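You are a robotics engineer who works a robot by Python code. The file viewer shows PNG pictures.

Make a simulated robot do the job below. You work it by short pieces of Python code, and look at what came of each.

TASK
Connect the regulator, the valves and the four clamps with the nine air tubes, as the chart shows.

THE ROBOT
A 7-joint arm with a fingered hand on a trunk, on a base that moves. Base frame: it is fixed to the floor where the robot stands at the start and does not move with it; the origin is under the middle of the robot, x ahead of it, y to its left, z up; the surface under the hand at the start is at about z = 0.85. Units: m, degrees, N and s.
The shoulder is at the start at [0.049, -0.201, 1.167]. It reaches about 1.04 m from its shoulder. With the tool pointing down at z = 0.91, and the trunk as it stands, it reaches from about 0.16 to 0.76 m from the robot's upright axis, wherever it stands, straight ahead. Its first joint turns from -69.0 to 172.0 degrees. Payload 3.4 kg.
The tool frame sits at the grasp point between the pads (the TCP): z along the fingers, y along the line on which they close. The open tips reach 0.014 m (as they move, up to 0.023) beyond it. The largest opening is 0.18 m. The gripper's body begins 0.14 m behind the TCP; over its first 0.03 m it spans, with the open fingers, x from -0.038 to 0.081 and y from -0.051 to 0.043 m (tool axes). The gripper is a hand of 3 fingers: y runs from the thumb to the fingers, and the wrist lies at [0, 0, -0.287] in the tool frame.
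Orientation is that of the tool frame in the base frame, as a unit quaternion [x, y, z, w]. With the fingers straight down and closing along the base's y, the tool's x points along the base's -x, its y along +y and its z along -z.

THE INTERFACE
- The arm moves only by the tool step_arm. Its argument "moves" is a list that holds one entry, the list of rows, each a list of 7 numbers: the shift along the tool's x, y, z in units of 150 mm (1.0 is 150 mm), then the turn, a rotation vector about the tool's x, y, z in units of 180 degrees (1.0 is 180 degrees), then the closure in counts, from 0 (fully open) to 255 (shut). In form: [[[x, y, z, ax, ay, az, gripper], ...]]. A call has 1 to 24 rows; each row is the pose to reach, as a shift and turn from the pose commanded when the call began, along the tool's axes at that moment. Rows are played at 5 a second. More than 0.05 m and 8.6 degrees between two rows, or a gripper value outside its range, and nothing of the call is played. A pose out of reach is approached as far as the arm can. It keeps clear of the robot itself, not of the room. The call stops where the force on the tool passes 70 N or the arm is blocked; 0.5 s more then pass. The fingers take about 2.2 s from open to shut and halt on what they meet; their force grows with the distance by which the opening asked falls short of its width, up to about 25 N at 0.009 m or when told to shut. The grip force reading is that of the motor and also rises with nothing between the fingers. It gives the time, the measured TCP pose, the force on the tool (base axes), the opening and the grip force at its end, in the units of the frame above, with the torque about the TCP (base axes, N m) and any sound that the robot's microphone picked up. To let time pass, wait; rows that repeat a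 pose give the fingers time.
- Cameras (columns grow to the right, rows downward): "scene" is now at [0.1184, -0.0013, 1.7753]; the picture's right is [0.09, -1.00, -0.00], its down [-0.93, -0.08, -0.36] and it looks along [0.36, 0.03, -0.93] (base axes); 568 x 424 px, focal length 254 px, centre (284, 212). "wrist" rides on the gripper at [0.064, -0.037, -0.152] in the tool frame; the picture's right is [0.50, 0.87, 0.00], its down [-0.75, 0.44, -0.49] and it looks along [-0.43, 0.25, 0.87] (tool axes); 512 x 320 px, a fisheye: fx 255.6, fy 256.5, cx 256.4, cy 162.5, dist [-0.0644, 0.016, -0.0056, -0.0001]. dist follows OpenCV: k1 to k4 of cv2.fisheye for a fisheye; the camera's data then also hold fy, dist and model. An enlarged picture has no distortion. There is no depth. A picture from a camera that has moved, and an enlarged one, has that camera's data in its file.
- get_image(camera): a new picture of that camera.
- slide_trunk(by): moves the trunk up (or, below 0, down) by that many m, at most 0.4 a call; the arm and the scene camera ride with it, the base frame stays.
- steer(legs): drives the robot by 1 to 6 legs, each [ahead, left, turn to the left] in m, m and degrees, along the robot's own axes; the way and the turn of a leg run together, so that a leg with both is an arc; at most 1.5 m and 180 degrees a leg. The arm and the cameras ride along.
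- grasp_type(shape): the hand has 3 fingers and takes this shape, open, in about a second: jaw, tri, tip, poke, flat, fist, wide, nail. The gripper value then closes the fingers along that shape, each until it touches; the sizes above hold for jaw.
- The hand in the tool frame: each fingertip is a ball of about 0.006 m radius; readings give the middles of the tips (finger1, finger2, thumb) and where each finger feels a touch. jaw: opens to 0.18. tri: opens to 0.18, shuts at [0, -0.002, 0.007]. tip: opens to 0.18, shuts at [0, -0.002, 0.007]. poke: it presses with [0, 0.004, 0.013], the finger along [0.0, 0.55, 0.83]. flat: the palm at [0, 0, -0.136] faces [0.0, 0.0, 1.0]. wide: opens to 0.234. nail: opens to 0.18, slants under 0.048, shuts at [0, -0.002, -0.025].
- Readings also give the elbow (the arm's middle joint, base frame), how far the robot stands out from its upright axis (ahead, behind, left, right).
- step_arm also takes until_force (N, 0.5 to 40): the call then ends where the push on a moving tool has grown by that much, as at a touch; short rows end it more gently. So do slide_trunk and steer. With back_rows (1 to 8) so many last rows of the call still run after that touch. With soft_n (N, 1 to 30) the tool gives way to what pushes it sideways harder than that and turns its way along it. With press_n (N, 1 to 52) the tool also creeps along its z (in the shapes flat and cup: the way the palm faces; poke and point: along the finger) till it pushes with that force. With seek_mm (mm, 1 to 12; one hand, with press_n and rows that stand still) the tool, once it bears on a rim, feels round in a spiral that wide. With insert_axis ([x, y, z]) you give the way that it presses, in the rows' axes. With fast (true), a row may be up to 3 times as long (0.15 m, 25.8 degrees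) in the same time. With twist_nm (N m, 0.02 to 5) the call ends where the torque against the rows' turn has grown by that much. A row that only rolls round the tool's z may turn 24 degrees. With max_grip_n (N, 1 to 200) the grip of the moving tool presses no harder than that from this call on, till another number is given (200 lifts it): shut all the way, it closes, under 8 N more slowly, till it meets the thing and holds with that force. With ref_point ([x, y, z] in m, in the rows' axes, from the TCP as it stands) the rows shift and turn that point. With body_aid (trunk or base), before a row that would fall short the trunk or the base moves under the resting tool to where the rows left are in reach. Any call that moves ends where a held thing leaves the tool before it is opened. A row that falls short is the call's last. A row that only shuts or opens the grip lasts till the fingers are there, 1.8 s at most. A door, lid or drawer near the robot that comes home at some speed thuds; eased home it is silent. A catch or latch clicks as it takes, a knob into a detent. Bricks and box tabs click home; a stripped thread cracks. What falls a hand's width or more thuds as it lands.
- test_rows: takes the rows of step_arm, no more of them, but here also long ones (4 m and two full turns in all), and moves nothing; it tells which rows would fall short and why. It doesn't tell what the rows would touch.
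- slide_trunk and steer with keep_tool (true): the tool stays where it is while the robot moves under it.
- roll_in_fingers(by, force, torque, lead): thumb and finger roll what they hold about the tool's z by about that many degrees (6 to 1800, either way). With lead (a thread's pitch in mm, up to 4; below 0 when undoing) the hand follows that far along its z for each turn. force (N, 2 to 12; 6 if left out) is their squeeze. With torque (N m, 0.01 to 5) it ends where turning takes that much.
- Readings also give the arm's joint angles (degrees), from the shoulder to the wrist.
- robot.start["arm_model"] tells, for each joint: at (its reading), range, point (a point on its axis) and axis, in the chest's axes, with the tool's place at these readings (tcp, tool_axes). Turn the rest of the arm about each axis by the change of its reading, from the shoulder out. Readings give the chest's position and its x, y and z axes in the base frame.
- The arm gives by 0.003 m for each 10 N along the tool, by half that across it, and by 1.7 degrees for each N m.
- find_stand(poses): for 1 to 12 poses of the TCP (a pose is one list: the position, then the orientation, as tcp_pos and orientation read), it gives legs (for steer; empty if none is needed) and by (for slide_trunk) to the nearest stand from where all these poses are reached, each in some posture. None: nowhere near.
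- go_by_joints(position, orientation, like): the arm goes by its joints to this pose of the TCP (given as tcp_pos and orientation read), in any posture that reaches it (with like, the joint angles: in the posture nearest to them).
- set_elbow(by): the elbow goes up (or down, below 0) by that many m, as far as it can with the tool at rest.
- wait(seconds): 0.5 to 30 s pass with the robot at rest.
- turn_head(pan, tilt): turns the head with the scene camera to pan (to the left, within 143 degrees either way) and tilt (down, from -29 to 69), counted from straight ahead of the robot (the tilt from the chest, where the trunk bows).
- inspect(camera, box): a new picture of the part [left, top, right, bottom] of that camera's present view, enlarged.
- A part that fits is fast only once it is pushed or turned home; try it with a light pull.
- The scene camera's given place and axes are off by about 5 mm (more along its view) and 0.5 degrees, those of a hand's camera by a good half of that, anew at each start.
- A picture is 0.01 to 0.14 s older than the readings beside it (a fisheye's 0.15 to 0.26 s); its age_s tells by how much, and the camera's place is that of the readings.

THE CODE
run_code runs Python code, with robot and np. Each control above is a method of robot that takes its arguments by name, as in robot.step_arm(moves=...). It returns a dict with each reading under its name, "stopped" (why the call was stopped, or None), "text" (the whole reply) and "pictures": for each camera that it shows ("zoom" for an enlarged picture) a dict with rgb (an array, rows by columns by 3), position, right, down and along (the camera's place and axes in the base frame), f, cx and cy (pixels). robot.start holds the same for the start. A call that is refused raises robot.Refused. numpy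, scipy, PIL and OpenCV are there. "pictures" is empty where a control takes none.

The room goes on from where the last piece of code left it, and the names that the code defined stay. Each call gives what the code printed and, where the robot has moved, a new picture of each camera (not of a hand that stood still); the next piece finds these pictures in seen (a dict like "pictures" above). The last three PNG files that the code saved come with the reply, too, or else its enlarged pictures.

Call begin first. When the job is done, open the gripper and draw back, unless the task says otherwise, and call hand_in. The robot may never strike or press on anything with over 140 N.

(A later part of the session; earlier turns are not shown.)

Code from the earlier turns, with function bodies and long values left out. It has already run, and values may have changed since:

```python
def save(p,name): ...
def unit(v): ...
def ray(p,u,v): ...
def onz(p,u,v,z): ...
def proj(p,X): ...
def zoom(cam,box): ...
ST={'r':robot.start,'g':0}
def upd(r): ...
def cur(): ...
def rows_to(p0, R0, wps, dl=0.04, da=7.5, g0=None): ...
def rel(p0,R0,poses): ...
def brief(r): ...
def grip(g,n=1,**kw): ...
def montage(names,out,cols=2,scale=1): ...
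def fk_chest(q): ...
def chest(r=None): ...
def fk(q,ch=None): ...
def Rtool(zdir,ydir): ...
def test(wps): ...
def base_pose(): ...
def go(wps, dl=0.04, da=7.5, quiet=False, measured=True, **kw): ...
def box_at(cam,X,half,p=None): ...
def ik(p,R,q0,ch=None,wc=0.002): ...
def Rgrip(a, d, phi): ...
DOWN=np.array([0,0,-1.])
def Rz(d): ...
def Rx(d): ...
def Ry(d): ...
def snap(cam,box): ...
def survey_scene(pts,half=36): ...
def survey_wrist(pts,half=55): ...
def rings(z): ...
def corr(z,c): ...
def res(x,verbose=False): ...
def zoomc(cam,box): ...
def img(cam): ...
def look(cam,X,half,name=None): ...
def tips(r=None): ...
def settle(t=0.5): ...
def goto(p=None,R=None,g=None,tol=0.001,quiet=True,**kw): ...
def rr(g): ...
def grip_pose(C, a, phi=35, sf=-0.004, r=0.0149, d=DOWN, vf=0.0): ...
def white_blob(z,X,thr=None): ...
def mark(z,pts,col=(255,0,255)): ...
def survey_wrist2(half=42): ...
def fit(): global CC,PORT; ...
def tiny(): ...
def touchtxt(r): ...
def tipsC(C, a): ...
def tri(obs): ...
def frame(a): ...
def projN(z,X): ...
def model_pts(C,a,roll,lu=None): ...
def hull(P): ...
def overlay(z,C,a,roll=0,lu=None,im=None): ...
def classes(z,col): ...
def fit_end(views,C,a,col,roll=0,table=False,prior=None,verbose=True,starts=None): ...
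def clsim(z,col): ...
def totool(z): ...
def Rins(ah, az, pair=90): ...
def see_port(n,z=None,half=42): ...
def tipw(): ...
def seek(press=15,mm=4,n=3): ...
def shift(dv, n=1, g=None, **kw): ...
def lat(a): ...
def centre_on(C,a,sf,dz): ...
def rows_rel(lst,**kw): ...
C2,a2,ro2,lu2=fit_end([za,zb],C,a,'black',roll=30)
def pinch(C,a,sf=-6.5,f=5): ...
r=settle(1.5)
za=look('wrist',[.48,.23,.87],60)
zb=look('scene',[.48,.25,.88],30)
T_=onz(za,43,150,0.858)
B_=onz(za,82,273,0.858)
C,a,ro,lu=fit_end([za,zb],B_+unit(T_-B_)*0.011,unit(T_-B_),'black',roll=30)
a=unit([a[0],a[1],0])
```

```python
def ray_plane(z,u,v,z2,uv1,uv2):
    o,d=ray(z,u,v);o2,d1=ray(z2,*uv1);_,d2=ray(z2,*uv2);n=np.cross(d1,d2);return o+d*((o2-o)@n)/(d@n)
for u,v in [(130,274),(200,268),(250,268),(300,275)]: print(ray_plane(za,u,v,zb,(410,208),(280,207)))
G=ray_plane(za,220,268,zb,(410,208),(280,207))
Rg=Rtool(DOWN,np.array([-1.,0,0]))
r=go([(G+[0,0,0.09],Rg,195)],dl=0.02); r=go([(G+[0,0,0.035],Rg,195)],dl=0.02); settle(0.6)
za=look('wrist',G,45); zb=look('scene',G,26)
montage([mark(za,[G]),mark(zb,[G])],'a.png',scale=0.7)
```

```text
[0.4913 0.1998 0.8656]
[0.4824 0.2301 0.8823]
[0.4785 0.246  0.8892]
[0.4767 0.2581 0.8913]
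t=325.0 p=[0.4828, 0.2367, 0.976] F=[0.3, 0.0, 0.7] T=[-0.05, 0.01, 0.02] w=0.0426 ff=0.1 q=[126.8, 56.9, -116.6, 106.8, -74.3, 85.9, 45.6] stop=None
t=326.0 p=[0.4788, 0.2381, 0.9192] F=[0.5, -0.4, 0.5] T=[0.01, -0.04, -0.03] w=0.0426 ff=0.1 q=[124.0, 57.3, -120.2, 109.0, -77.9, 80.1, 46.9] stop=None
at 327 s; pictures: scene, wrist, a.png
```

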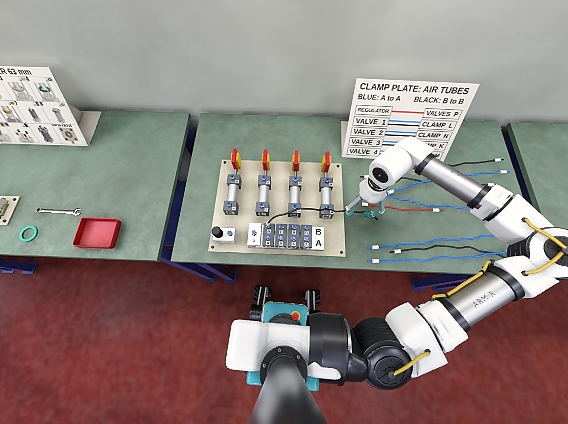

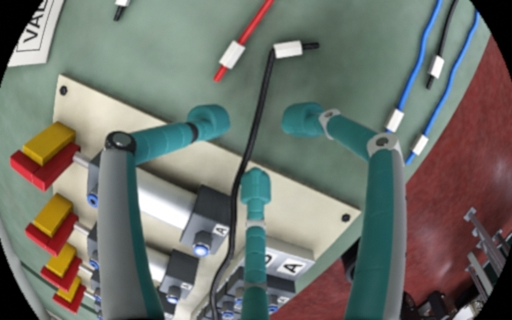

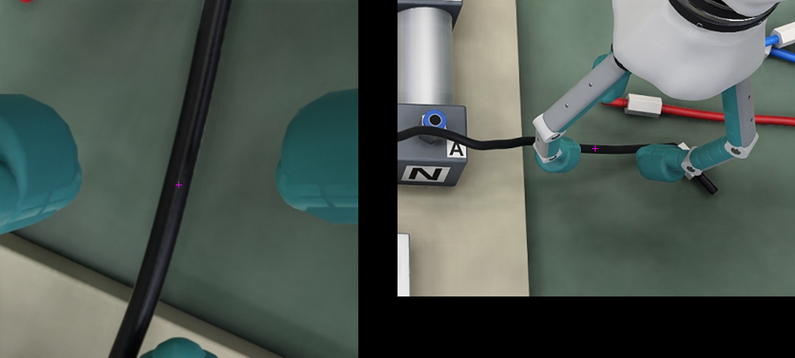

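```python
tdir=unit([-0.013,0.046,0.022])
zt=unit(DOWN-tdir*(tdir@DOWN)); Rg=Rtool(zt,np.cross(tdir,zt)*np.sign(-np.cross(tdir,zt)[0]))
goto(G-zt*0.03,Rg,205); goto(G-zt*0.003,Rg,205)
r=grip(255,3,max_grip_n=4); print(r['gripper_width'],r['fingertips'],touchtxt(r))
za=look('wrist',G,45)
r=shift([0,0,0.07],6); r=settle(1.0); print(brief(r),touchtxt(r))
zb=look('wrist',cur()[0]+[0,-0.03,-0.03],75); zc=look('scene',cur()[0]+[0,-0.02,-0.02],30)
montage([za['rgb'],zb['rgb'],zc['rgb']],'a.png',cols=3,scale=0.8)
```

```text
0.0 [[0.005, 0.0051, 0.0076], [-0.0058, 0.0041, 0.0085], [-0.0004, -0.0093, 0.0076]] []
t=335.6 p=[0.4793, 0.2377, 0.9591] F=[0.7, 0.1, -1.0] T=[0.03, -0.02, 0.0] w=0.0 ff=4.3 q=[117.7, 68.1, -114.5, 99.2, -58.0, 79.9, 10.2] stop=None []
at 336 s; pictures: scene, wrist, a.png
```

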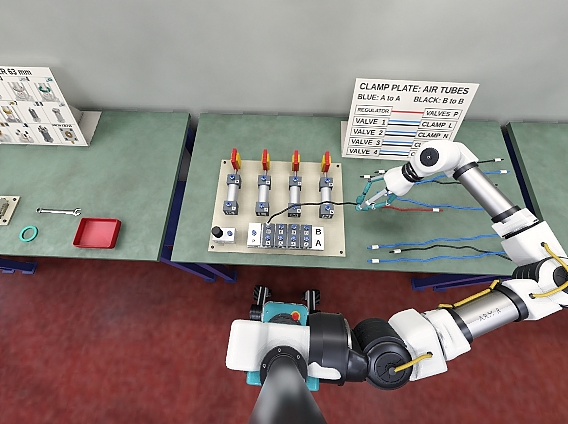

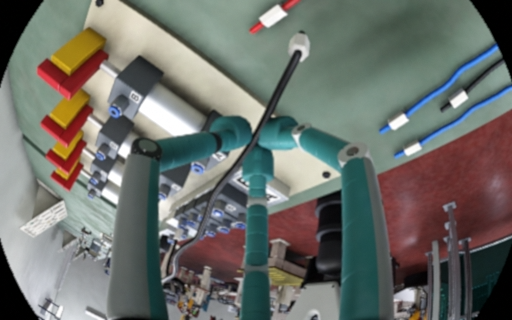

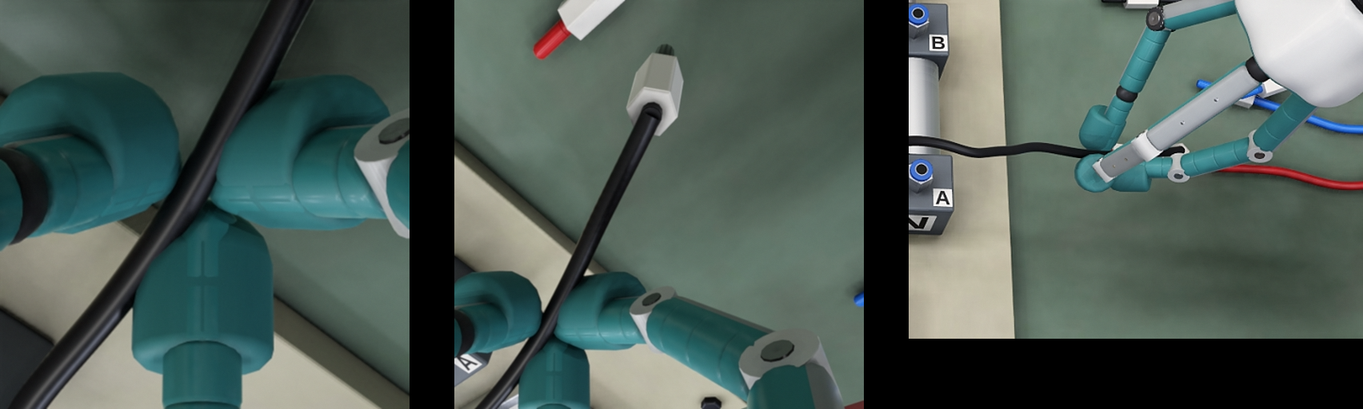

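```python
r=go([([.47,.25,1.03],Rg)],dl=0.02)
r=upd(robot.steer(legs=[[-0.2,0,0]])); r=settle(0.8); print(brief(r),r['robot x, y, heading'])
r=go([([.235,.29,1.0],Rz(-25)@Rg)],dl=0.015); r=go([([.24,.30,0.92],None)],dl=0.015); r=settle(1.0)
look('scene',[.32,.42,.9],55,'a.png');
```

```text
t=337.0 p=[0.4706, 0.2474, 1.0283] F=[0.9, 0.4, 0.0] T=[0.0, -0.01, -0.01] w=0.0 ff=3.6 q=[122.3, 66.8, -110.0, 99.6, -55.6, 86.5, 15.7] stop=None
t=339.9 p=[0.2745, 0.2463, 1.0278] F=[0.9, 0.4, 0.8] T=[0.01, 0.0, 0.0] w=0.0 ff=4.0 q=[122.5, 66.8, -110.0, 99.7, -56.0, 86.4, 15.8] stop=None [-0.1984, 0.4689, 0.4]
t=341.6 p=[0.2345, 0.2917, 0.9999] F=[0.0, -0.2, -0.8] T=[0.03, 0.01, 0.02] w=0.0 ff=4.3 q=[123.8, 73.5, -110.2, 118.2, -64.8, 73.1, 51.0] stop=None
t=343.3 p=[0.2406, 0.2986, 0.9186] F=[0.1, -1.2, 0.4] T=[0.01, -0.04, 0.01] w=0.0 ff=3.9 q=[113.0, 72.7, -112.5, 118.6, -72.3, 63.5, 49.5] stop=None
at 344 s; pictures: scene, wrist, a.png
```

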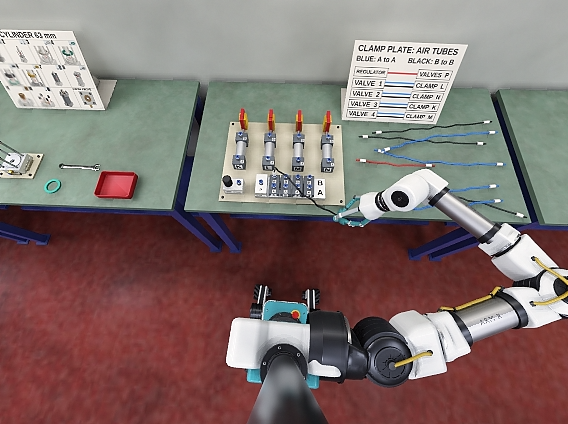

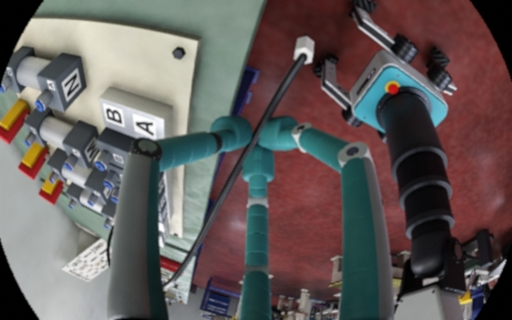

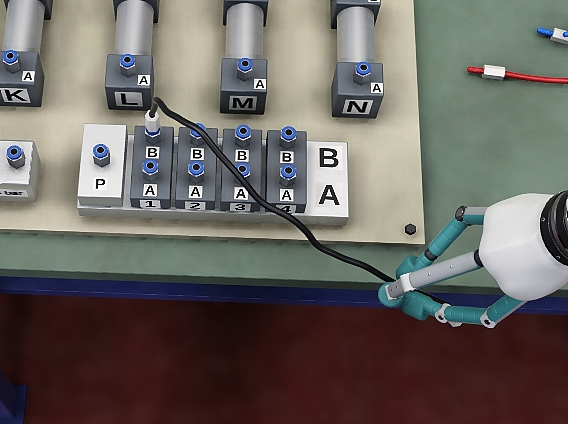

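```python
r=go([([.235,.31,0.87],None)],dl=0.01,until_force=4); r=grip(170,2)
p,R=cur(); r=go([(p-R[:,2]*0.08,None)],dl=0.02); r=settle(3.0)
za=look('scene',[.28,.40,.85],55); zb=look('wrist',[.24,.33,.78],90)
montage([za['rgb'],zb['rgb']],'a.png')
```

```text
t=346.9 p=[0.2343, 0.3107, 0.8714] F=[-0.4, -0.2, -0.2] T=[0.02, 0.02, 0.0] w=0.0 ff=4.4 q=[107.7, 71.3, -114.2, 119.4, -77.1, 57.5, 50.9] stop=None
t=349.4 p=[0.2296, 0.2754, 0.9439] F=[0.3, -0.2, 0.6] T=[-0.01, -0.01, -0.02] w=0.0592 ff=0.0 q=[113.2, 77.0, -108.2, 119.4, -70.8, 68.8, 47.7] stop=None
at 352 s; pictures: scene, wrist, a.png
```

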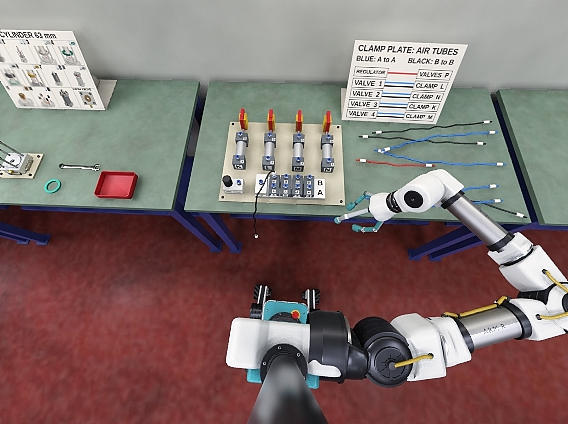

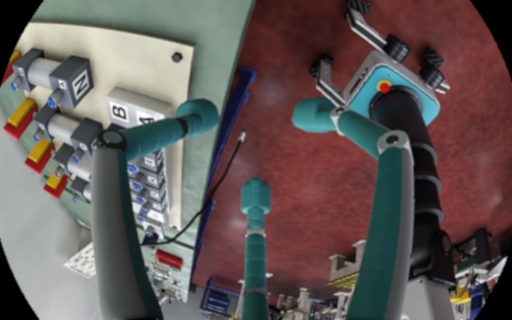

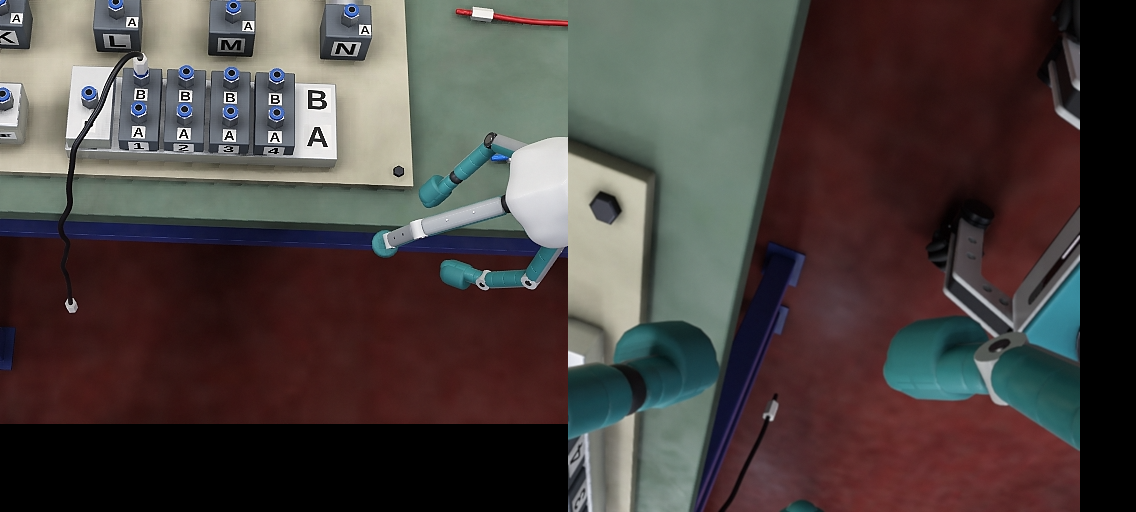

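```python
X,e=tri([(za,71,305),(zb,771-568,409)]);print(X,e)
za=look('scene',X,18); zb=look('wrist',X,26); settle(0.7); zc=look('scene',X,18)
montage([mark(za,[X]),mark(zb,[X]),mark(zc,[X])],'a.png',cols=3,scale=0.7)
```

```text
[0.2264 0.6386 0.6088] [1. 1.]
at 353 s; pictures: scene, wrist, a.png
```

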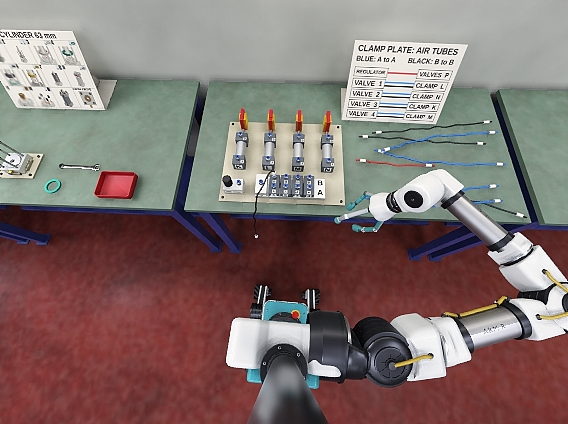

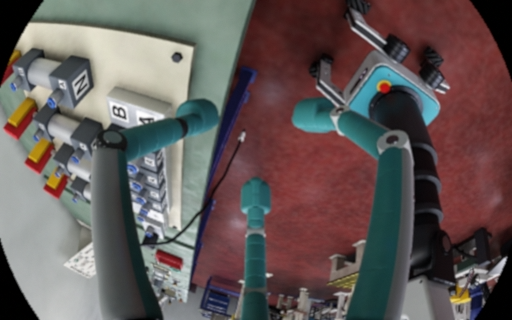

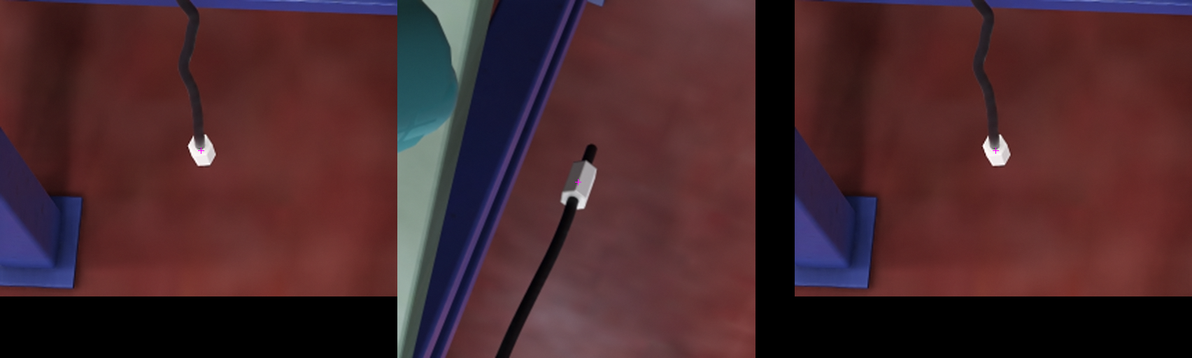

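```python
C,a,ro,lu=fit_end([za,zb],X,unit([0.2,0.05,-1]),'black')
Rp=Rgrip(DOWN,[1,0,0],22)
c0,C0=chest(); q0=np.array(ST['r']['joint angles'])
for bx,by,bz in [(0,0.25,-0.1),(0,0.25,-0.2),(0,0.4,-0.15),(-0.08,0.3,-0.15),(0,0.15,-0.15)]:
    ch=(c0+[bx,by,bz],C0)
    out=[]
    for p in (C+[-0.06,0,0.3],C+[-0.06,0,0],C):
        q,e=ik(p,Rp,np.array([100,30,-100,100,-70,70,-110.]),ch); out.append((q.round().tolist(),round(e,3)))
    print(bx,by,bz,out)
print(ST['r']['trunk travel left (down, up)'],ST['r']['stands out'])
tiny()
```

```text
fit [0.2254 0.6375 0.6117] [ 0.0106  0.0093 -0.9999] roll 57.4 score 223.6
0 0.25 -0.1 [([125.0, 42.0, -96.0, 138.0, -86.0, 86.0, -84.0], np.float64(0.0)), ([83.0, 36.0, -112.0, 134.0, -139.0, 83.0, -73.0], np.float64(0.0)), ([82.0, 39.0, -106.0, 126.0, -135.0, 78.0, -84.0], np.float64(0.0))]
0 0.25 -0.2 [([134.0, 43.0, -89.0, 130.0, -73.0, 92.0, -93.0], np.float64(0.0)), ([101.0, 35.0, -111.0, 140.0, -122.0, 82.0, -70.0], np.float64(0.0)), ([98.0, 40.0, -106.0, 131.0, -120.0, 80.0, -83.0], np.float64(0.0))]
0 0.4 -0.15 [([121.0, 75.0, -82.0, 138.0, -81.0, 97.0, -116.0], np.float64(0.0)), ([61.0, 76.0, -79.0, 142.0, -134.0, 75.0, -109.0], np.float64(0.0)), ([70.0, 71.0, -86.0, 133.0, -129.0, 72.0, -113.0], np.float64(0.0))]
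-0.08 0.3 -0.15 [([125.0, 52.0, -94.0, 126.0, -85.0, 89.0, -106.0], np.float64(0.0)), ([85.0, 51.0, -101.0, 129.0, -129.0, 77.0, -95.0], np.float64(0.0)), ([86.0, 49.0, -99.0, 119.0, -125.0, 73.0, -103.0], np.float64(0.0))]
0 0.15 -0.15 [([131.0, 23.0, -93.0, 125.0, -78.0, 85.0, -79.0], np.float64(0.0)), ([97.0, 14.0, -114.0, 127.0, -123.0, 81.0, -59.0], np.float64(0.0)), ([95.0, 19.0, -111.0, 120.0, -122.0, 78.0, -72.0], np.float64(0.0))]
[-0.284, 0.259] [0.503, 0.286, 0.253, 0.651]
at 353 s; pictures: t.png
```

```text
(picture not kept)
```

```python
def Rv(az): return Rtool(DOWN,np.array([np.cos(np.radians(az)),np.sin(np.radians(az)),0]))
r=go([([.16,.32,1.0],Rv(220),190),([.15,.36,1.0],Rv(300)),([.15,.38,0.98],Rp)],dl=0.03)
r=upd(robot.steer(legs=[[-0.04,0.24,0]])); r=settle(0.5); print(brief(r),r['robot x, y, heading'])
r=upd(robot.slide_trunk(by=-0.15)); print(brief(r))
pg=C-Rp@np.array([0,0,0.008])
print(test([(pg+[-0.07,0,0.1],Rp,190),(pg+[-0.06,0,0],Rp,190),(pg,Rp,190)]))
r=go([(pg+[-0.07,0,0.1],Rp,190),(pg+[-0.05,0,0],Rp,190)],dl=0.025); r=settle(0.8)
za=look('wrist',C,42); zb=look('scene',C,24)
montage([mark(za,[C]),mark(zb,[C])],'a.png',scale=0.8)
```

```text
t=359.9 p=[0.1502, 0.3811, 0.9797] F=[0.5, -0.7, -0.1] T=[0.0, 0.01, 0.02] w=0.0453 ff=0.1 q=[117.0, 40.3, -93.6, 143.0, -92.4, 88.1, -77.1] stop=None
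t=363.1 p=[0.1087, 0.6225, 0.9791] F=[0.0, 0.0, -0.2] T=[-0.04, 0.0, -0.04] w=0.0453 ff=0.0 q=[117.1, 39.0, -93.6, 142.5, -92.2, 88.3, -76.4] stop=None [-0.2371, 0.7098, 0.1]
t=365.6 p=[0.1215, 0.6202, 0.7742] F=[-0.5, 0.5, 0.0] T=[-0.02, 0.01, 0.0] w=0.0453 ff=0.0 q=[111.8, 39.8, -87.3, 143.9, -93.5, 93.4, -75.9] stop=None
would fall short: row 1, 2 (row 1: joint 4 at its end (1 is at the shoulder); short by 0.054 m and 9.0 degrees; another posture of the arm reaches the last pose; with body_aid the robot looks for a place from which the rows are in reach)
fingertips at the last pose, as now bent (base frame): [[0.238, 0.658, 0.617], [0.237, 0.608, 0.618], [0.197, 0.633, 0.602]]
STOP/short: None err [-0.0449 -0.0189  0.1447] 
t=366.9 p=[0.1276, 0.6186, 0.7638] F=[0.2, 0.5, 0.0] T=[0.0, 0.0, -0.03] w=0.0453 ff=0.1 q=[143.4, 32.0, -117.1, 144.2, -89.1, 66.6, -72.5] stop=None
at 368 s; pictures: scene, wrist, a.png
```

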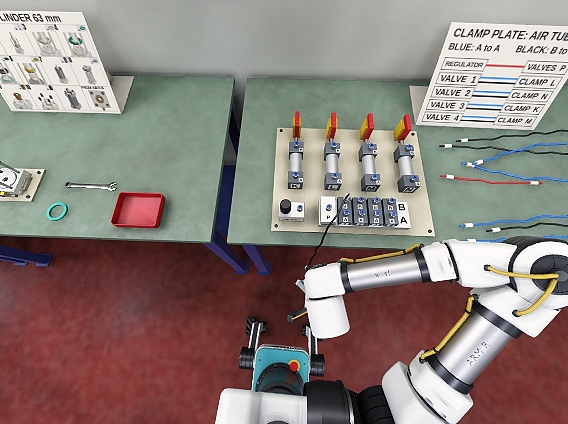

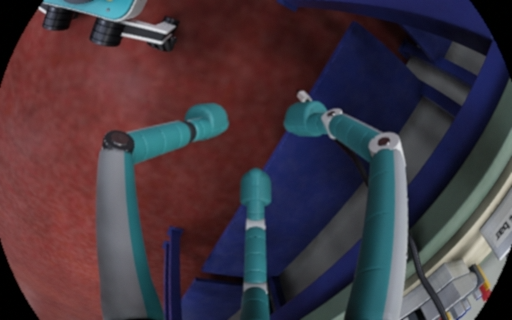

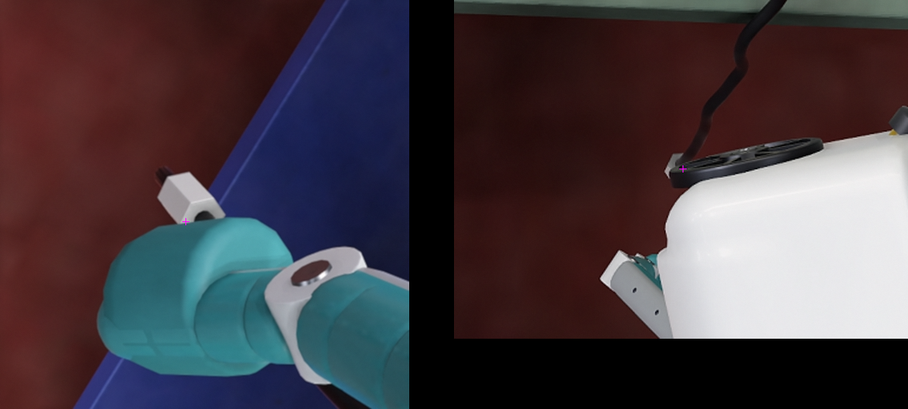

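```python
print(ST['r']['chest position'],ST['r']['chest axes'],ST['r']['elbow'],ST['r']['trunk travel left (down, up)'])
r=upd(robot.slide_trunk(by=0.15,keep_tool=True)); print(brief(r),r['chest position'],r['elbow'],r['trunk travel left (down, up)'])
print(test([(pg+[-0.07,0,0.1],Rp,190),(pg+[-0.06,0,0],Rp,190),(pg,Rp,190)]))
tiny()
```

```text
[-0.1425, 0.7026, 1.0257] [[0.951, 0.0018, -0.3092], [-0.0004, 1.0, 0.0047], [0.3092, -0.0044, 0.951]] [0.1564, 0.32, 1.2045] [-0.138, 0.405]
t=368.3 p=[0.1271, 0.6174, 0.7651] F=[-0.1, -0.5, 0.2] T=[0.02, -0.02, 0.02] w=0.0453 ff=0.1 q=[142.6, 33.7, -114.3, 144.6, -88.4, 69.2, -73.1] stop=None [-0.1422, 0.7027, 1.0256] [0.1563, 0.3187, 1.2031] [-0.131, 0.411]
would fall short: row 1, 2 (row 1: joint 4 at its end (1 is at the shoulder); short by 0.056 m and 10.0 degrees; another posture of the arm reaches the last pose; with body_aid the robot looks for a place from which the rows are in reach)
fingertips at the last pose, as now bent (base frame): [[0.24, 0.665, 0.617], [0.239, 0.615, 0.618], [0.199, 0.64, 0.602]]
at 368 s; pictures: scene, wrist, t.png
```

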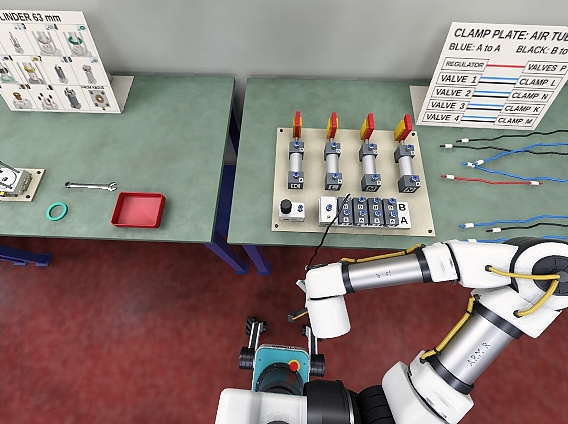

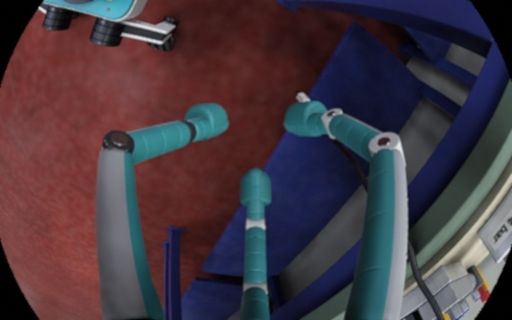

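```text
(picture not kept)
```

```python
r=upd(robot.steer(legs=[[-0.06,-0.13,0]],keep_tool=True)); print(brief(r),r['robot x, y, heading'],r['chest position'],r['elbow'])
t=test([(pg+[-0.07,0,0.1],Rp,190),(pg+[-0.06,0,0],Rp,190),(pg,Rp,190)]); print(t)
if 'every row' in t:
    r=go([(pg+[-0.07,0,0.1],Rp,190),(pg+[-0.05,0,0],Rp,190)],dl=0.025); r=settle(0.8); print(r['elbow'])
za=look('wrist',C,42); zb=look('scene',C,24)
montage([mark(za,[C]),mark(zb,[C])],'a.png',scale=0.8)
```

```text
t=374.0 p=[0.1283, 0.619, 0.7644] F=[-0.2, 0.2, 0.5] T=[-0.02, 0.0, 0.0] w=0.0453 ff=0.1 q=[132.7, 15.7, -103.3, 123.5, -86.3, 76.2, -73.7] stop=None [-0.2942, 0.5804, -0.1] [-0.1964, 0.5756, 1.0178] [0.1652, 0.3029, 1.1578]
every row is in reach
fingertips at the last pose, as now bent (base frame): [[0.24, 0.662, 0.618], [0.239, 0.612, 0.619], [0.199, 0.637, 0.602]]
t=376.0 p=[0.1727, 0.6375, 0.6203] F=[-0.1, -0.3, -0.4] T=[0.01, -0.04, -0.01] w=0.0453 ff=0.2 q=[121.2, 4.9, -117.3, 119.3, -113.4, 71.3, -59.4] stop=None
[0.1965, 0.3732, 1.0819]
at 377 s; pictures: scene, wrist, a.png
```

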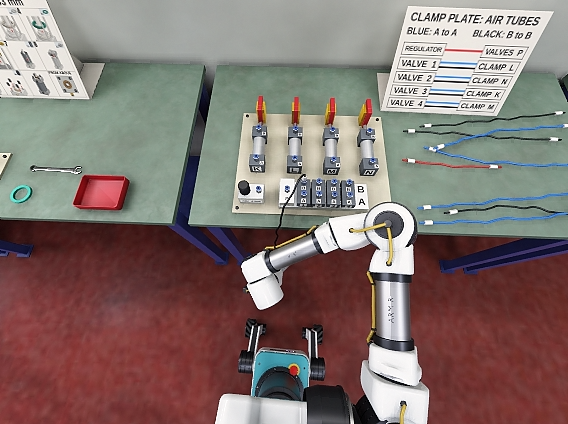

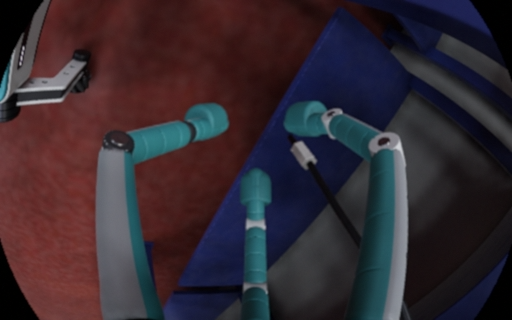

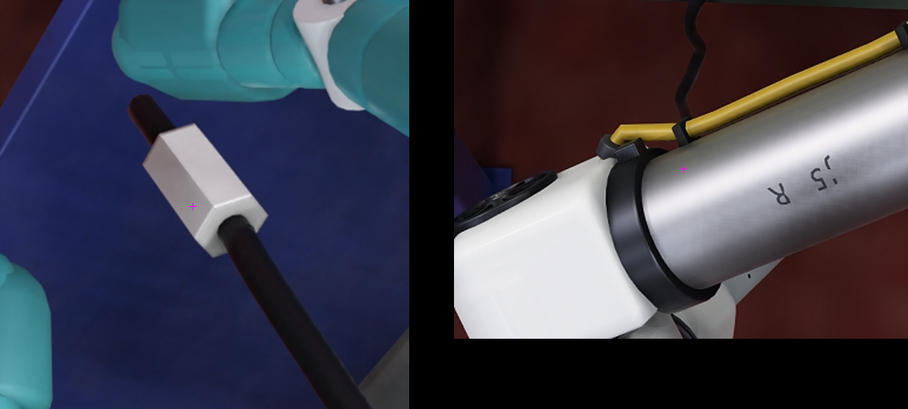

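```python
Vw=[za]
r=go([(pg+[-0.05,0.04,0.0],Rp)]); settle(0.6); Vw.append(look('wrist',C,42))
r=go([(pg+[-0.03,0.0,0.012],Rp)]); settle(0.6); Vw.append(look('wrist',C,42))
C2,a2,ro2,lu2=fit_end(Vw,C+[0.002,0,-0.004],DOWN,'black')
montage([overlay(z,C2,a2,ro2,lu2) for z in Vw],'a.png',cols=3,scale=0.7)
```

```text
t=378.1 p=[0.1744, 0.6788, 0.6199] F=[1.1, 0.0, 0.2] T=[0.02, 0.0, 0.01] w=0.0453 ff=0.1 q=[120.3, -0.4, -115.6, 113.7, -111.0, 71.8, -60.1] stop=None
t=379.6 p=[0.1911, 0.6366, 0.6283] F=[0.3, 0.2, -0.5] T=[0.01, 0.0, 0.01] w=0.0453 ff=0.0 q=[122.4, 6.6, -117.1, 117.7, -111.8, 69.9, -63.0] stop=None
fit [0.2233 0.6415 0.6131] [ 0.0139  0.0208 -0.9997] roll 55.5 score 308.4
at 380 s; pictures: scene, wrist, a.png
```

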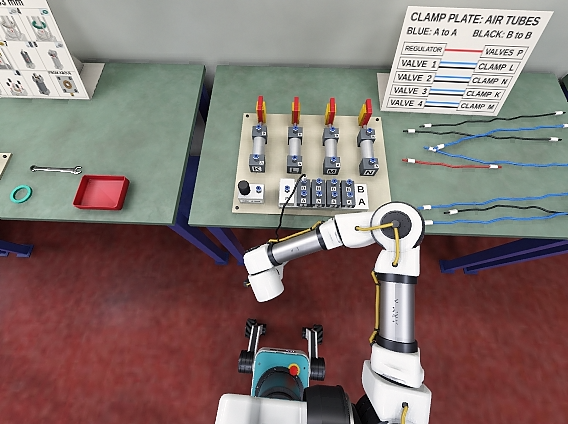

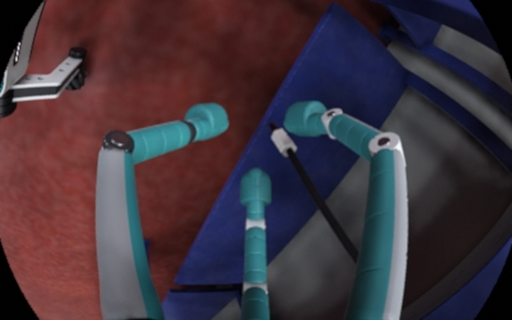

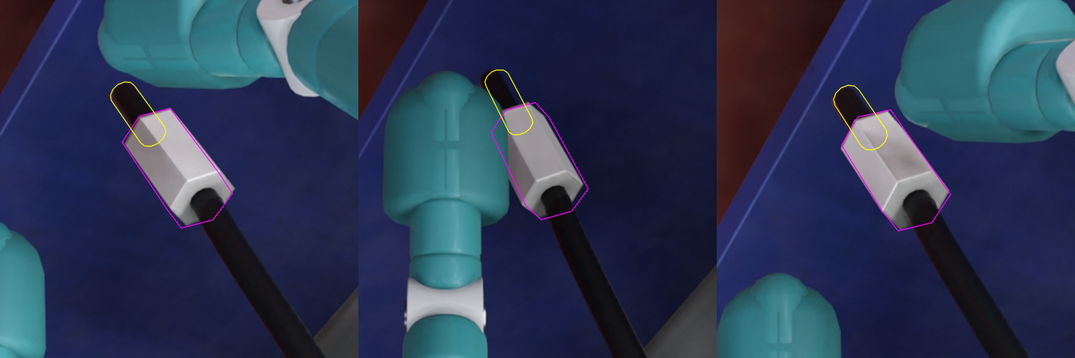

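```python
Cs=[]
for z in Vw:
    o=z['position']; d=unit(C2-o); Cs.append(o+d*(0.610-o[2])/d[2])
C=np.mean(Cs,0); print(Cs)
pg=C-Rp@np.array([0,0,0.009])
goto(pg,Rp,205,dl=0.01); settle(0.6)
za=look('wrist',C,42)
print(fit_end([za],C,DOWN,'black')[:2], cur()[0]+cur()[1]@np.array([0,0,0.009]))
r=grip(255,3,max_grip_n=5); r=settle(); print(r['gripper_width'],r['fingertips'],touchtxt(r))
zb=look('wrist',C,42)
montage([mark(za,[C]),zb['rgb']],'a.png',scale=0.8)
```

```text
[array([0.2264, 0.6401, 0.61  ]), array([0.2264, 0.6393, 0.61  ]), array([0.2259, 0.6402, 0.61  ])]
fit [0.1988 0.658  0.6531] [-0.6076  0.5343 -0.5877] roll 56.0 score 407.1
(array([0.1988, 0.658 , 0.6531]), array([-0.6076,  0.5343, -0.5877])) [0.2268 0.641  0.6093]
0.0066 [[0.0102, 0.0051, 0.0075], [-0.01, 0.0048, 0.0074], [0.0001, -0.005, 0.0061]] ['touch: [[0.0062, 0.0039, 0.0066], [-0.0063, 0.0045, 0.007], [0.0, 0.0, 0.0082]]']
at 385 s; pictures: scene, wrist, a.png
```

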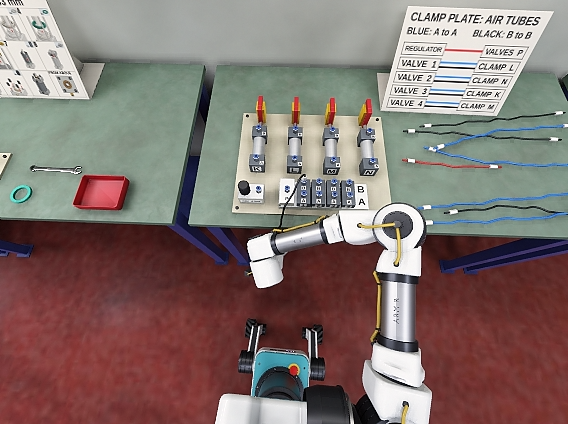

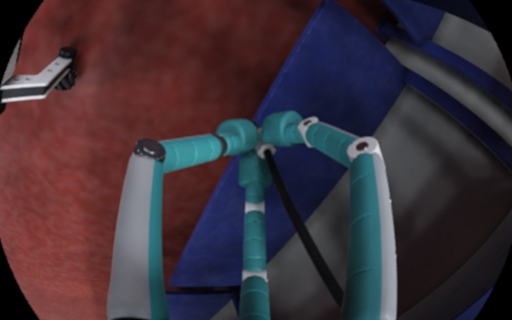

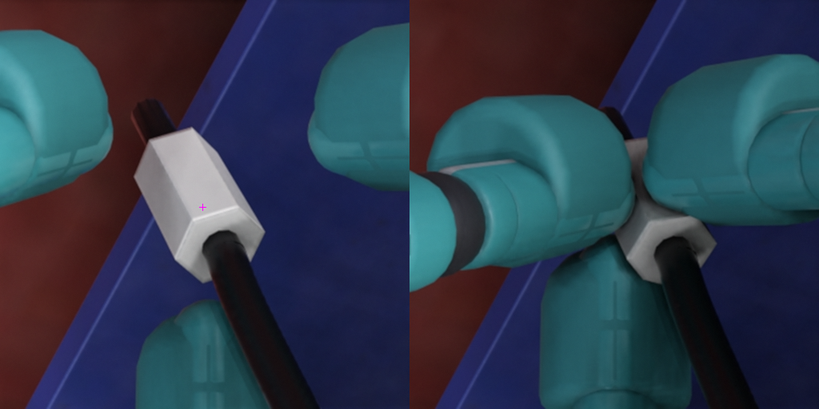

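```python
r=grip(220,2); r=shift([0.004,0,0]); r=settle(1.0)
zs=[look('wrist',cur()[0],36)['rgb']]
for g in (229,235,240):
    r=grip(g,2); r=settle(0.5); print(g,r['gripper_width'],r['finger_force'],r['fingertips'],touchtxt(r))
    zs.append(look('wrist',cur()[0],36)['rgb'])
montage(zs,'a.png',cols=4,scale=0.7)
```

```text
229 0.0185 0.1 [[0.0129, 0.0081, 0.0066], [-0.014, 0.0079, 0.0067], [0.0002, -0.0159, 0.0072]] []
235 0.0142 0.5 [[0.0107, 0.006, 0.0066], [-0.0106, 0.0052, 0.007], [-0.0002, -0.0132, 0.0064]] []
240 0.0104 2.0 [[0.0098, 0.0056, 0.0072], [-0.0111, 0.0062, 0.0074], [0.0002, -0.0113, 0.0068]] ['touch: [-, [-0.0092, 0.0045, 0.0066], [-0.0032, -0.0066, 0.0085]]']
at 393 s; pictures: scene, wrist, a.png
```

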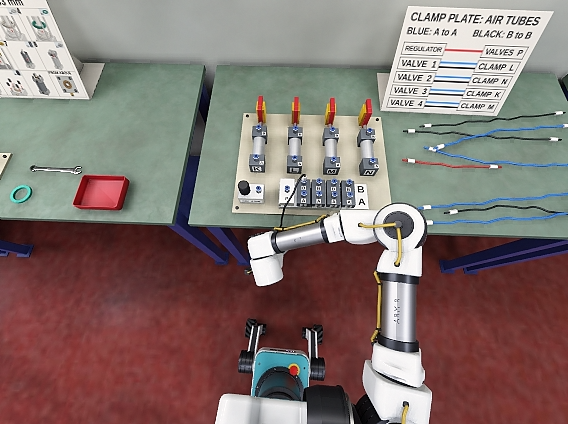

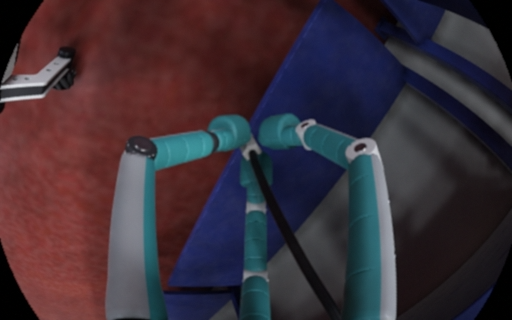

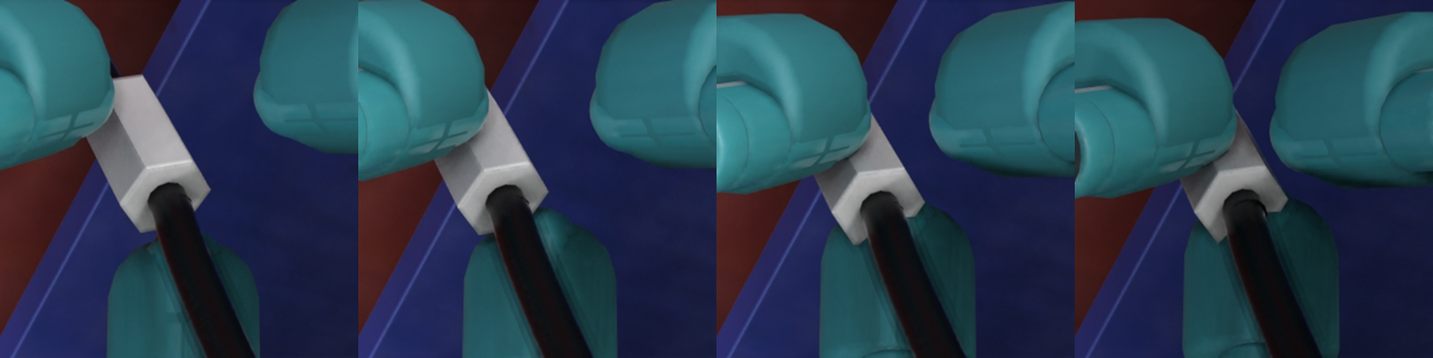

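```python
r=grip(190,2); r=go([(pg+[-0.05,0.0,0.0],Rp)],dl=0.015); settle(2.0)
Vw=[look('wrist',C,42)]
R2=Rz(35)@Rp;R3=Rz(-40)@Rp
r=go([(pg+[-0.06,-0.05,0.0],R2)]); settle(0.6); Vw.append(look('wrist',C,42))
r=go([(pg+[-0.06,0.04,0.0],R3)]); settle(0.6); Vw.append(look('wrist',C,42))
r=go([(pg+[-0.05,0.0,0.0],Rp)]); settle(0.6)
print([ (z['f'],z['position']) for z in Vw])
C2,a2,ro2,lu2=fit_end(Vw,C+[0.002,0,-0.006],DOWN,'black')
montage([overlay(z,C2,a2,ro2,lu2) for z in Vw],'a.png',cols=3,scale=0.8)
```

```text
t=396.3 p=[0.1734, 0.6386, 0.6177] F=[0.1, -0.2, 0.2] T=[-0.01, -0.03, -0.01] w=0.0464 ff=0.1 q=[121.0, 4.8, -117.5, 118.9, -113.4, 71.0, -59.6] stop=None
t=400.2 p=[0.1628, 0.59, 0.6192] F=[-0.1, 0.5, -0.1] T=[0.01, -0.02, -0.04] w=0.0464 ff=0.2 q=[128.9, 18.3, -127.6, 130.4, -122.4, 50.8, -91.0] stop=None
t=403.5 p=[0.1617, 0.679, 0.6192] F=[-0.5, 0.5, -0.7] T=[-0.04, 0.02, 0.0] w=0.0464 ff=0.1 q=[113.5, -6.0, -110.9, 101.0, -101.2, 86.8, -31.3] stop=None
t=405.8 p=[0.1744, 0.6408, 0.6163] F=[-0.2, 1.0, -1.0] T=[0.0, 0.01, 0.02] w=0.0464 ff=0.0 q=[119.7, 5.2, -116.6, 118.7, -114.2, 72.3, -59.7] stop=None
[(1452.3, array([0.08  , 0.7061, 0.75  ])), (1382.2, array([0.0491, 0.592 , 0.7519])), (1364.3, array([0.1336, 0.7917, 0.7512]))]
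fit [0.2282 0.6307 0.6065] [-0.0831  0.0174 -0.9964] roll 98.1 score 366.6
at 406 s; pictures: scene, wrist, a.png
```

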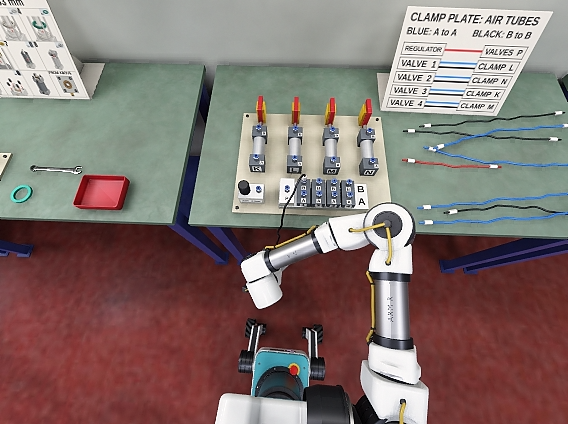

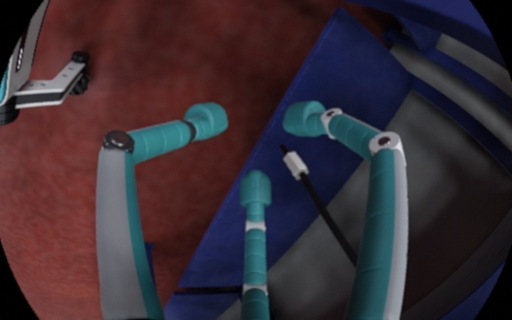

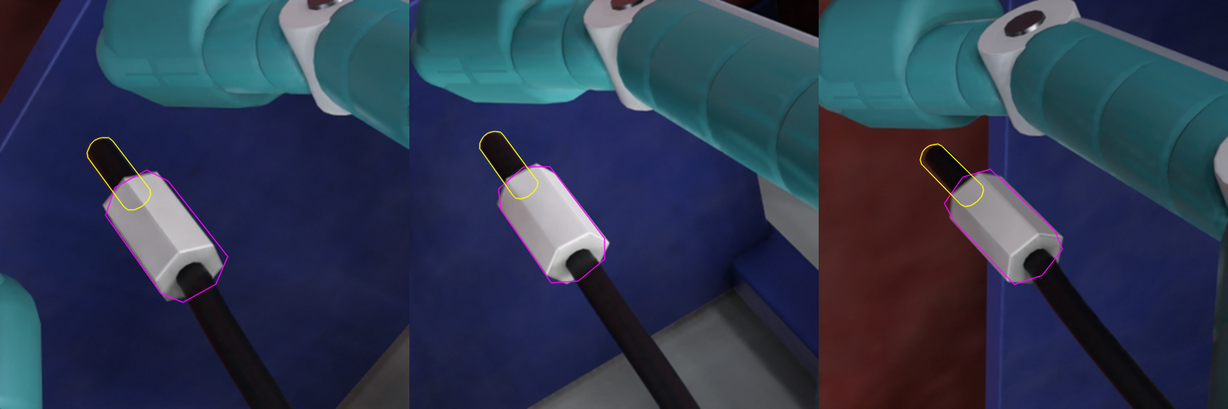

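```python
C=C2; pg=C-Rp@np.array([0,0,0.009])
r=go([(pg+[-0.03,0,0],Rp,200)],dl=0.01); goto(pg+[0.001,0,0],Rp,210,dl=0.008); settle(1.0)
zs=[mark(look('wrist',cur()[0],36),[C])]
for g in (226,234,239):
    r=grip(g,2); r=settle(0.5); print(g,r['gripper_width'],r['finger_force'],r['fingertips'],touchtxt(r))
    zs.append(look('wrist',cur()[0],36)['rgb'])
montage(zs,'a.png',cols=4,scale=0.7)
```

```text
t=407.5 p=[0.1944, 0.6293, 0.6143] F=[0.3, 0.1, -0.4] T=[0.02, 0.02, -0.02] w=0.038 ff=0.1 q=[120.1, 7.8, -117.6, 117.4, -114.3, 70.3, -63.3] stop=None
226 0.0187 0.0 [[0.0139, 0.0082, 0.0075], [-0.0141, 0.0081, 0.0066], [-0.0001, -0.0171, 0.0076]] []
234 0.0147 0.0 [[0.0118, 0.0075, 0.0067], [-0.0117, 0.0067, 0.0068], [0.0005, -0.0143, 0.0079]] []
239 0.0134 5.1 [[0.01, 0.0055, 0.007], [-0.0101, 0.0058, 0.0071], [0.0003, -0.0106, 0.0059]] ['touch: [[0.0073, 0.0055, 0.0056], [-0.0061, 0.002, 0.006], [0.0013, -0.0059, 0.0072]]']
at 416 s; pictures: scene, wrist, a.png
```

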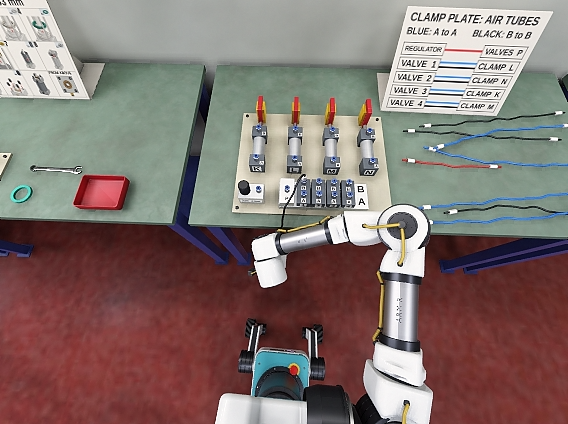

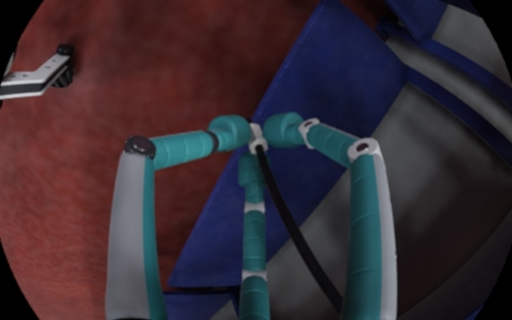

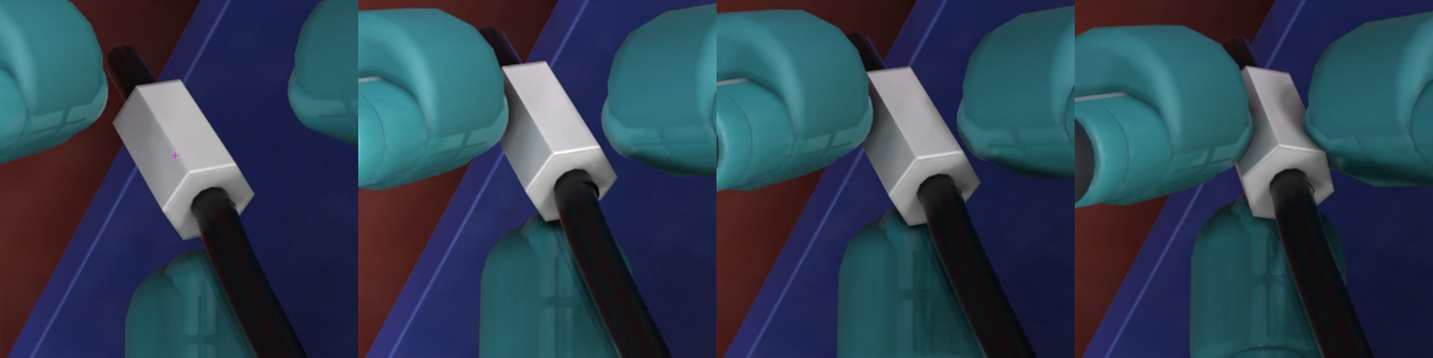

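```python
zs=[]
for f in (8,12,18):
    r=grip(255,2,max_grip_n=f); r=settle(0.7); print(f,r['gripper_width'],r['finger_force'],r['fingertips'],touchtxt(r))
    zs.append(look('wrist',cur()[0],36)['rgb'])
montage(zs,'a.png',cols=3,scale=0.7)
```

```text
8 0.0128 7.9 [[0.0087, 0.0058, 0.0056], [-0.0077, 0.0054, 0.0063], [0.0006, -0.0103, 0.0054]] ['touch: [[0.0056, 0.0031, 0.0061], [-0.0054, 0.003, 0.0061], [0.0009, -0.0065, 0.0073]]']
12 0.0129 11.8 [[0.0075, 0.006, 0.0057], [-0.0082, 0.0055, 0.006], [0.0006, -0.0103, 0.0054]] ['touch: [[0.0047, 0.0043, 0.0058], [-0.0063, 0.0028, 0.0056], [-0.0004, -0.0062, 0.0066]]']
18 0.0127 17.8 [[0.0084, 0.0042, 0.0051], [-0.0082, 0.0055, 0.006], [0.0006, -0.0103, 0.0054]] ['touch: [[0.005, 0.0039, 0.0058], [-0.0057, 0.0031, 0.0056], [0.0, -0.0062, 0.0064]]']
at 420 s; pictures: scene, wrist, a.png
```

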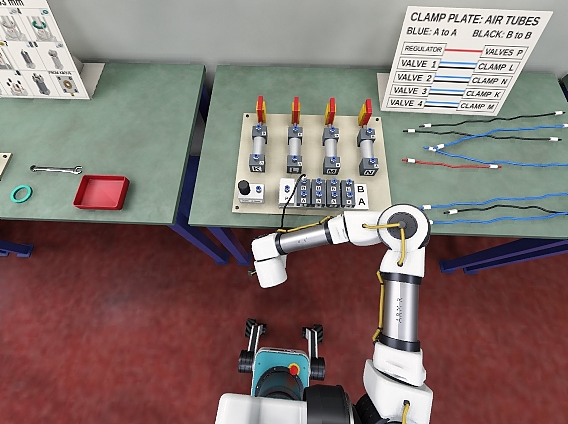

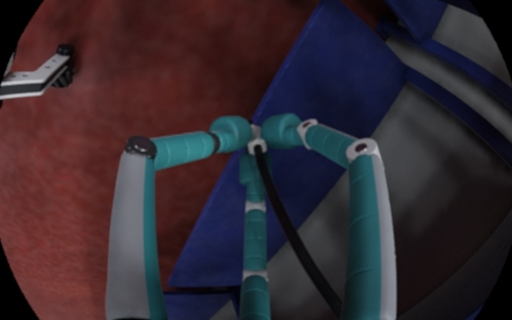

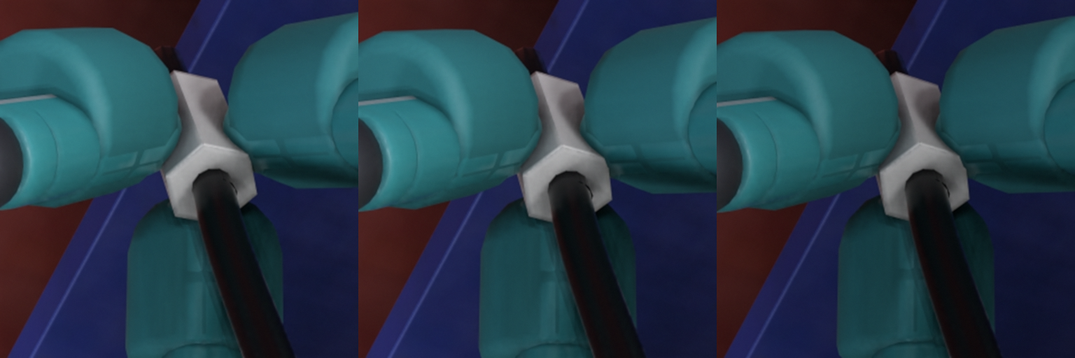

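```python
p,R=cur()
r=go([(p+[-0.05,0,0.03],R),([.15,.70,0.80],R),([.17,.72,0.92],R)],dl=0.025)
r=upd(robot.slide_trunk(by=0.14)); print(brief(r),r['chest position'])
r=go([([.22,.74,1.06],R)],dl=0.025); r=settle(0.8)
zw=look('wrist',cur()[0],36); print(zw['f'],zw['cx'],zw['cy'],proj(zw,cur()[0]))
p,R=cur()
Rm=Rtool([0.1,0.8,-0.6],np.array([1.,0,0])); print(test([(p,Rm,255)])[:120])
montage([mark(zw,[p,*tips()])],'a.png',cols=1)
```

```text
t=423.8 p=[0.173, 0.7173, 0.9195] F=[0.0, 0.1, 0.3] T=[0.01, -0.03, 0.02] w=0.0126 ff=17.7 q=[139.8, 5.3, -89.7, 104.5, -80.6, 88.7, -80.9] stop=None
t=426.2 p=[0.1713, 0.721, 1.0604] F=[-0.7, -0.3, -0.1] T=[0.03, -0.01, 0.0] w=0.0127 ff=18.4 q=[119.3, 6.1, -85.5, 97.0, -88.4, 94.3, -89.1] stop=None [-0.2632, 0.5774, 1.1614]
t=427.3 p=[0.2191, 0.7404, 1.0586] F=[-0.3, 0.0, 0.9] T=[-0.02, 0.02, -0.02] w=0.0127 ff=18.2 q=[118.0, 3.7, -86.8, 87.9, -90.6, 92.9, -96.0] stop=None
1773.8 265.9 374.0 [255.1057 260.2743]
every row is in reach
fingertips at the last pose, as now bent (base frame): [[0.226, 0.75, 1.063], [0.224, 0.74, 1.05],
at 428 s; pictures: scene, wrist, a.png
```

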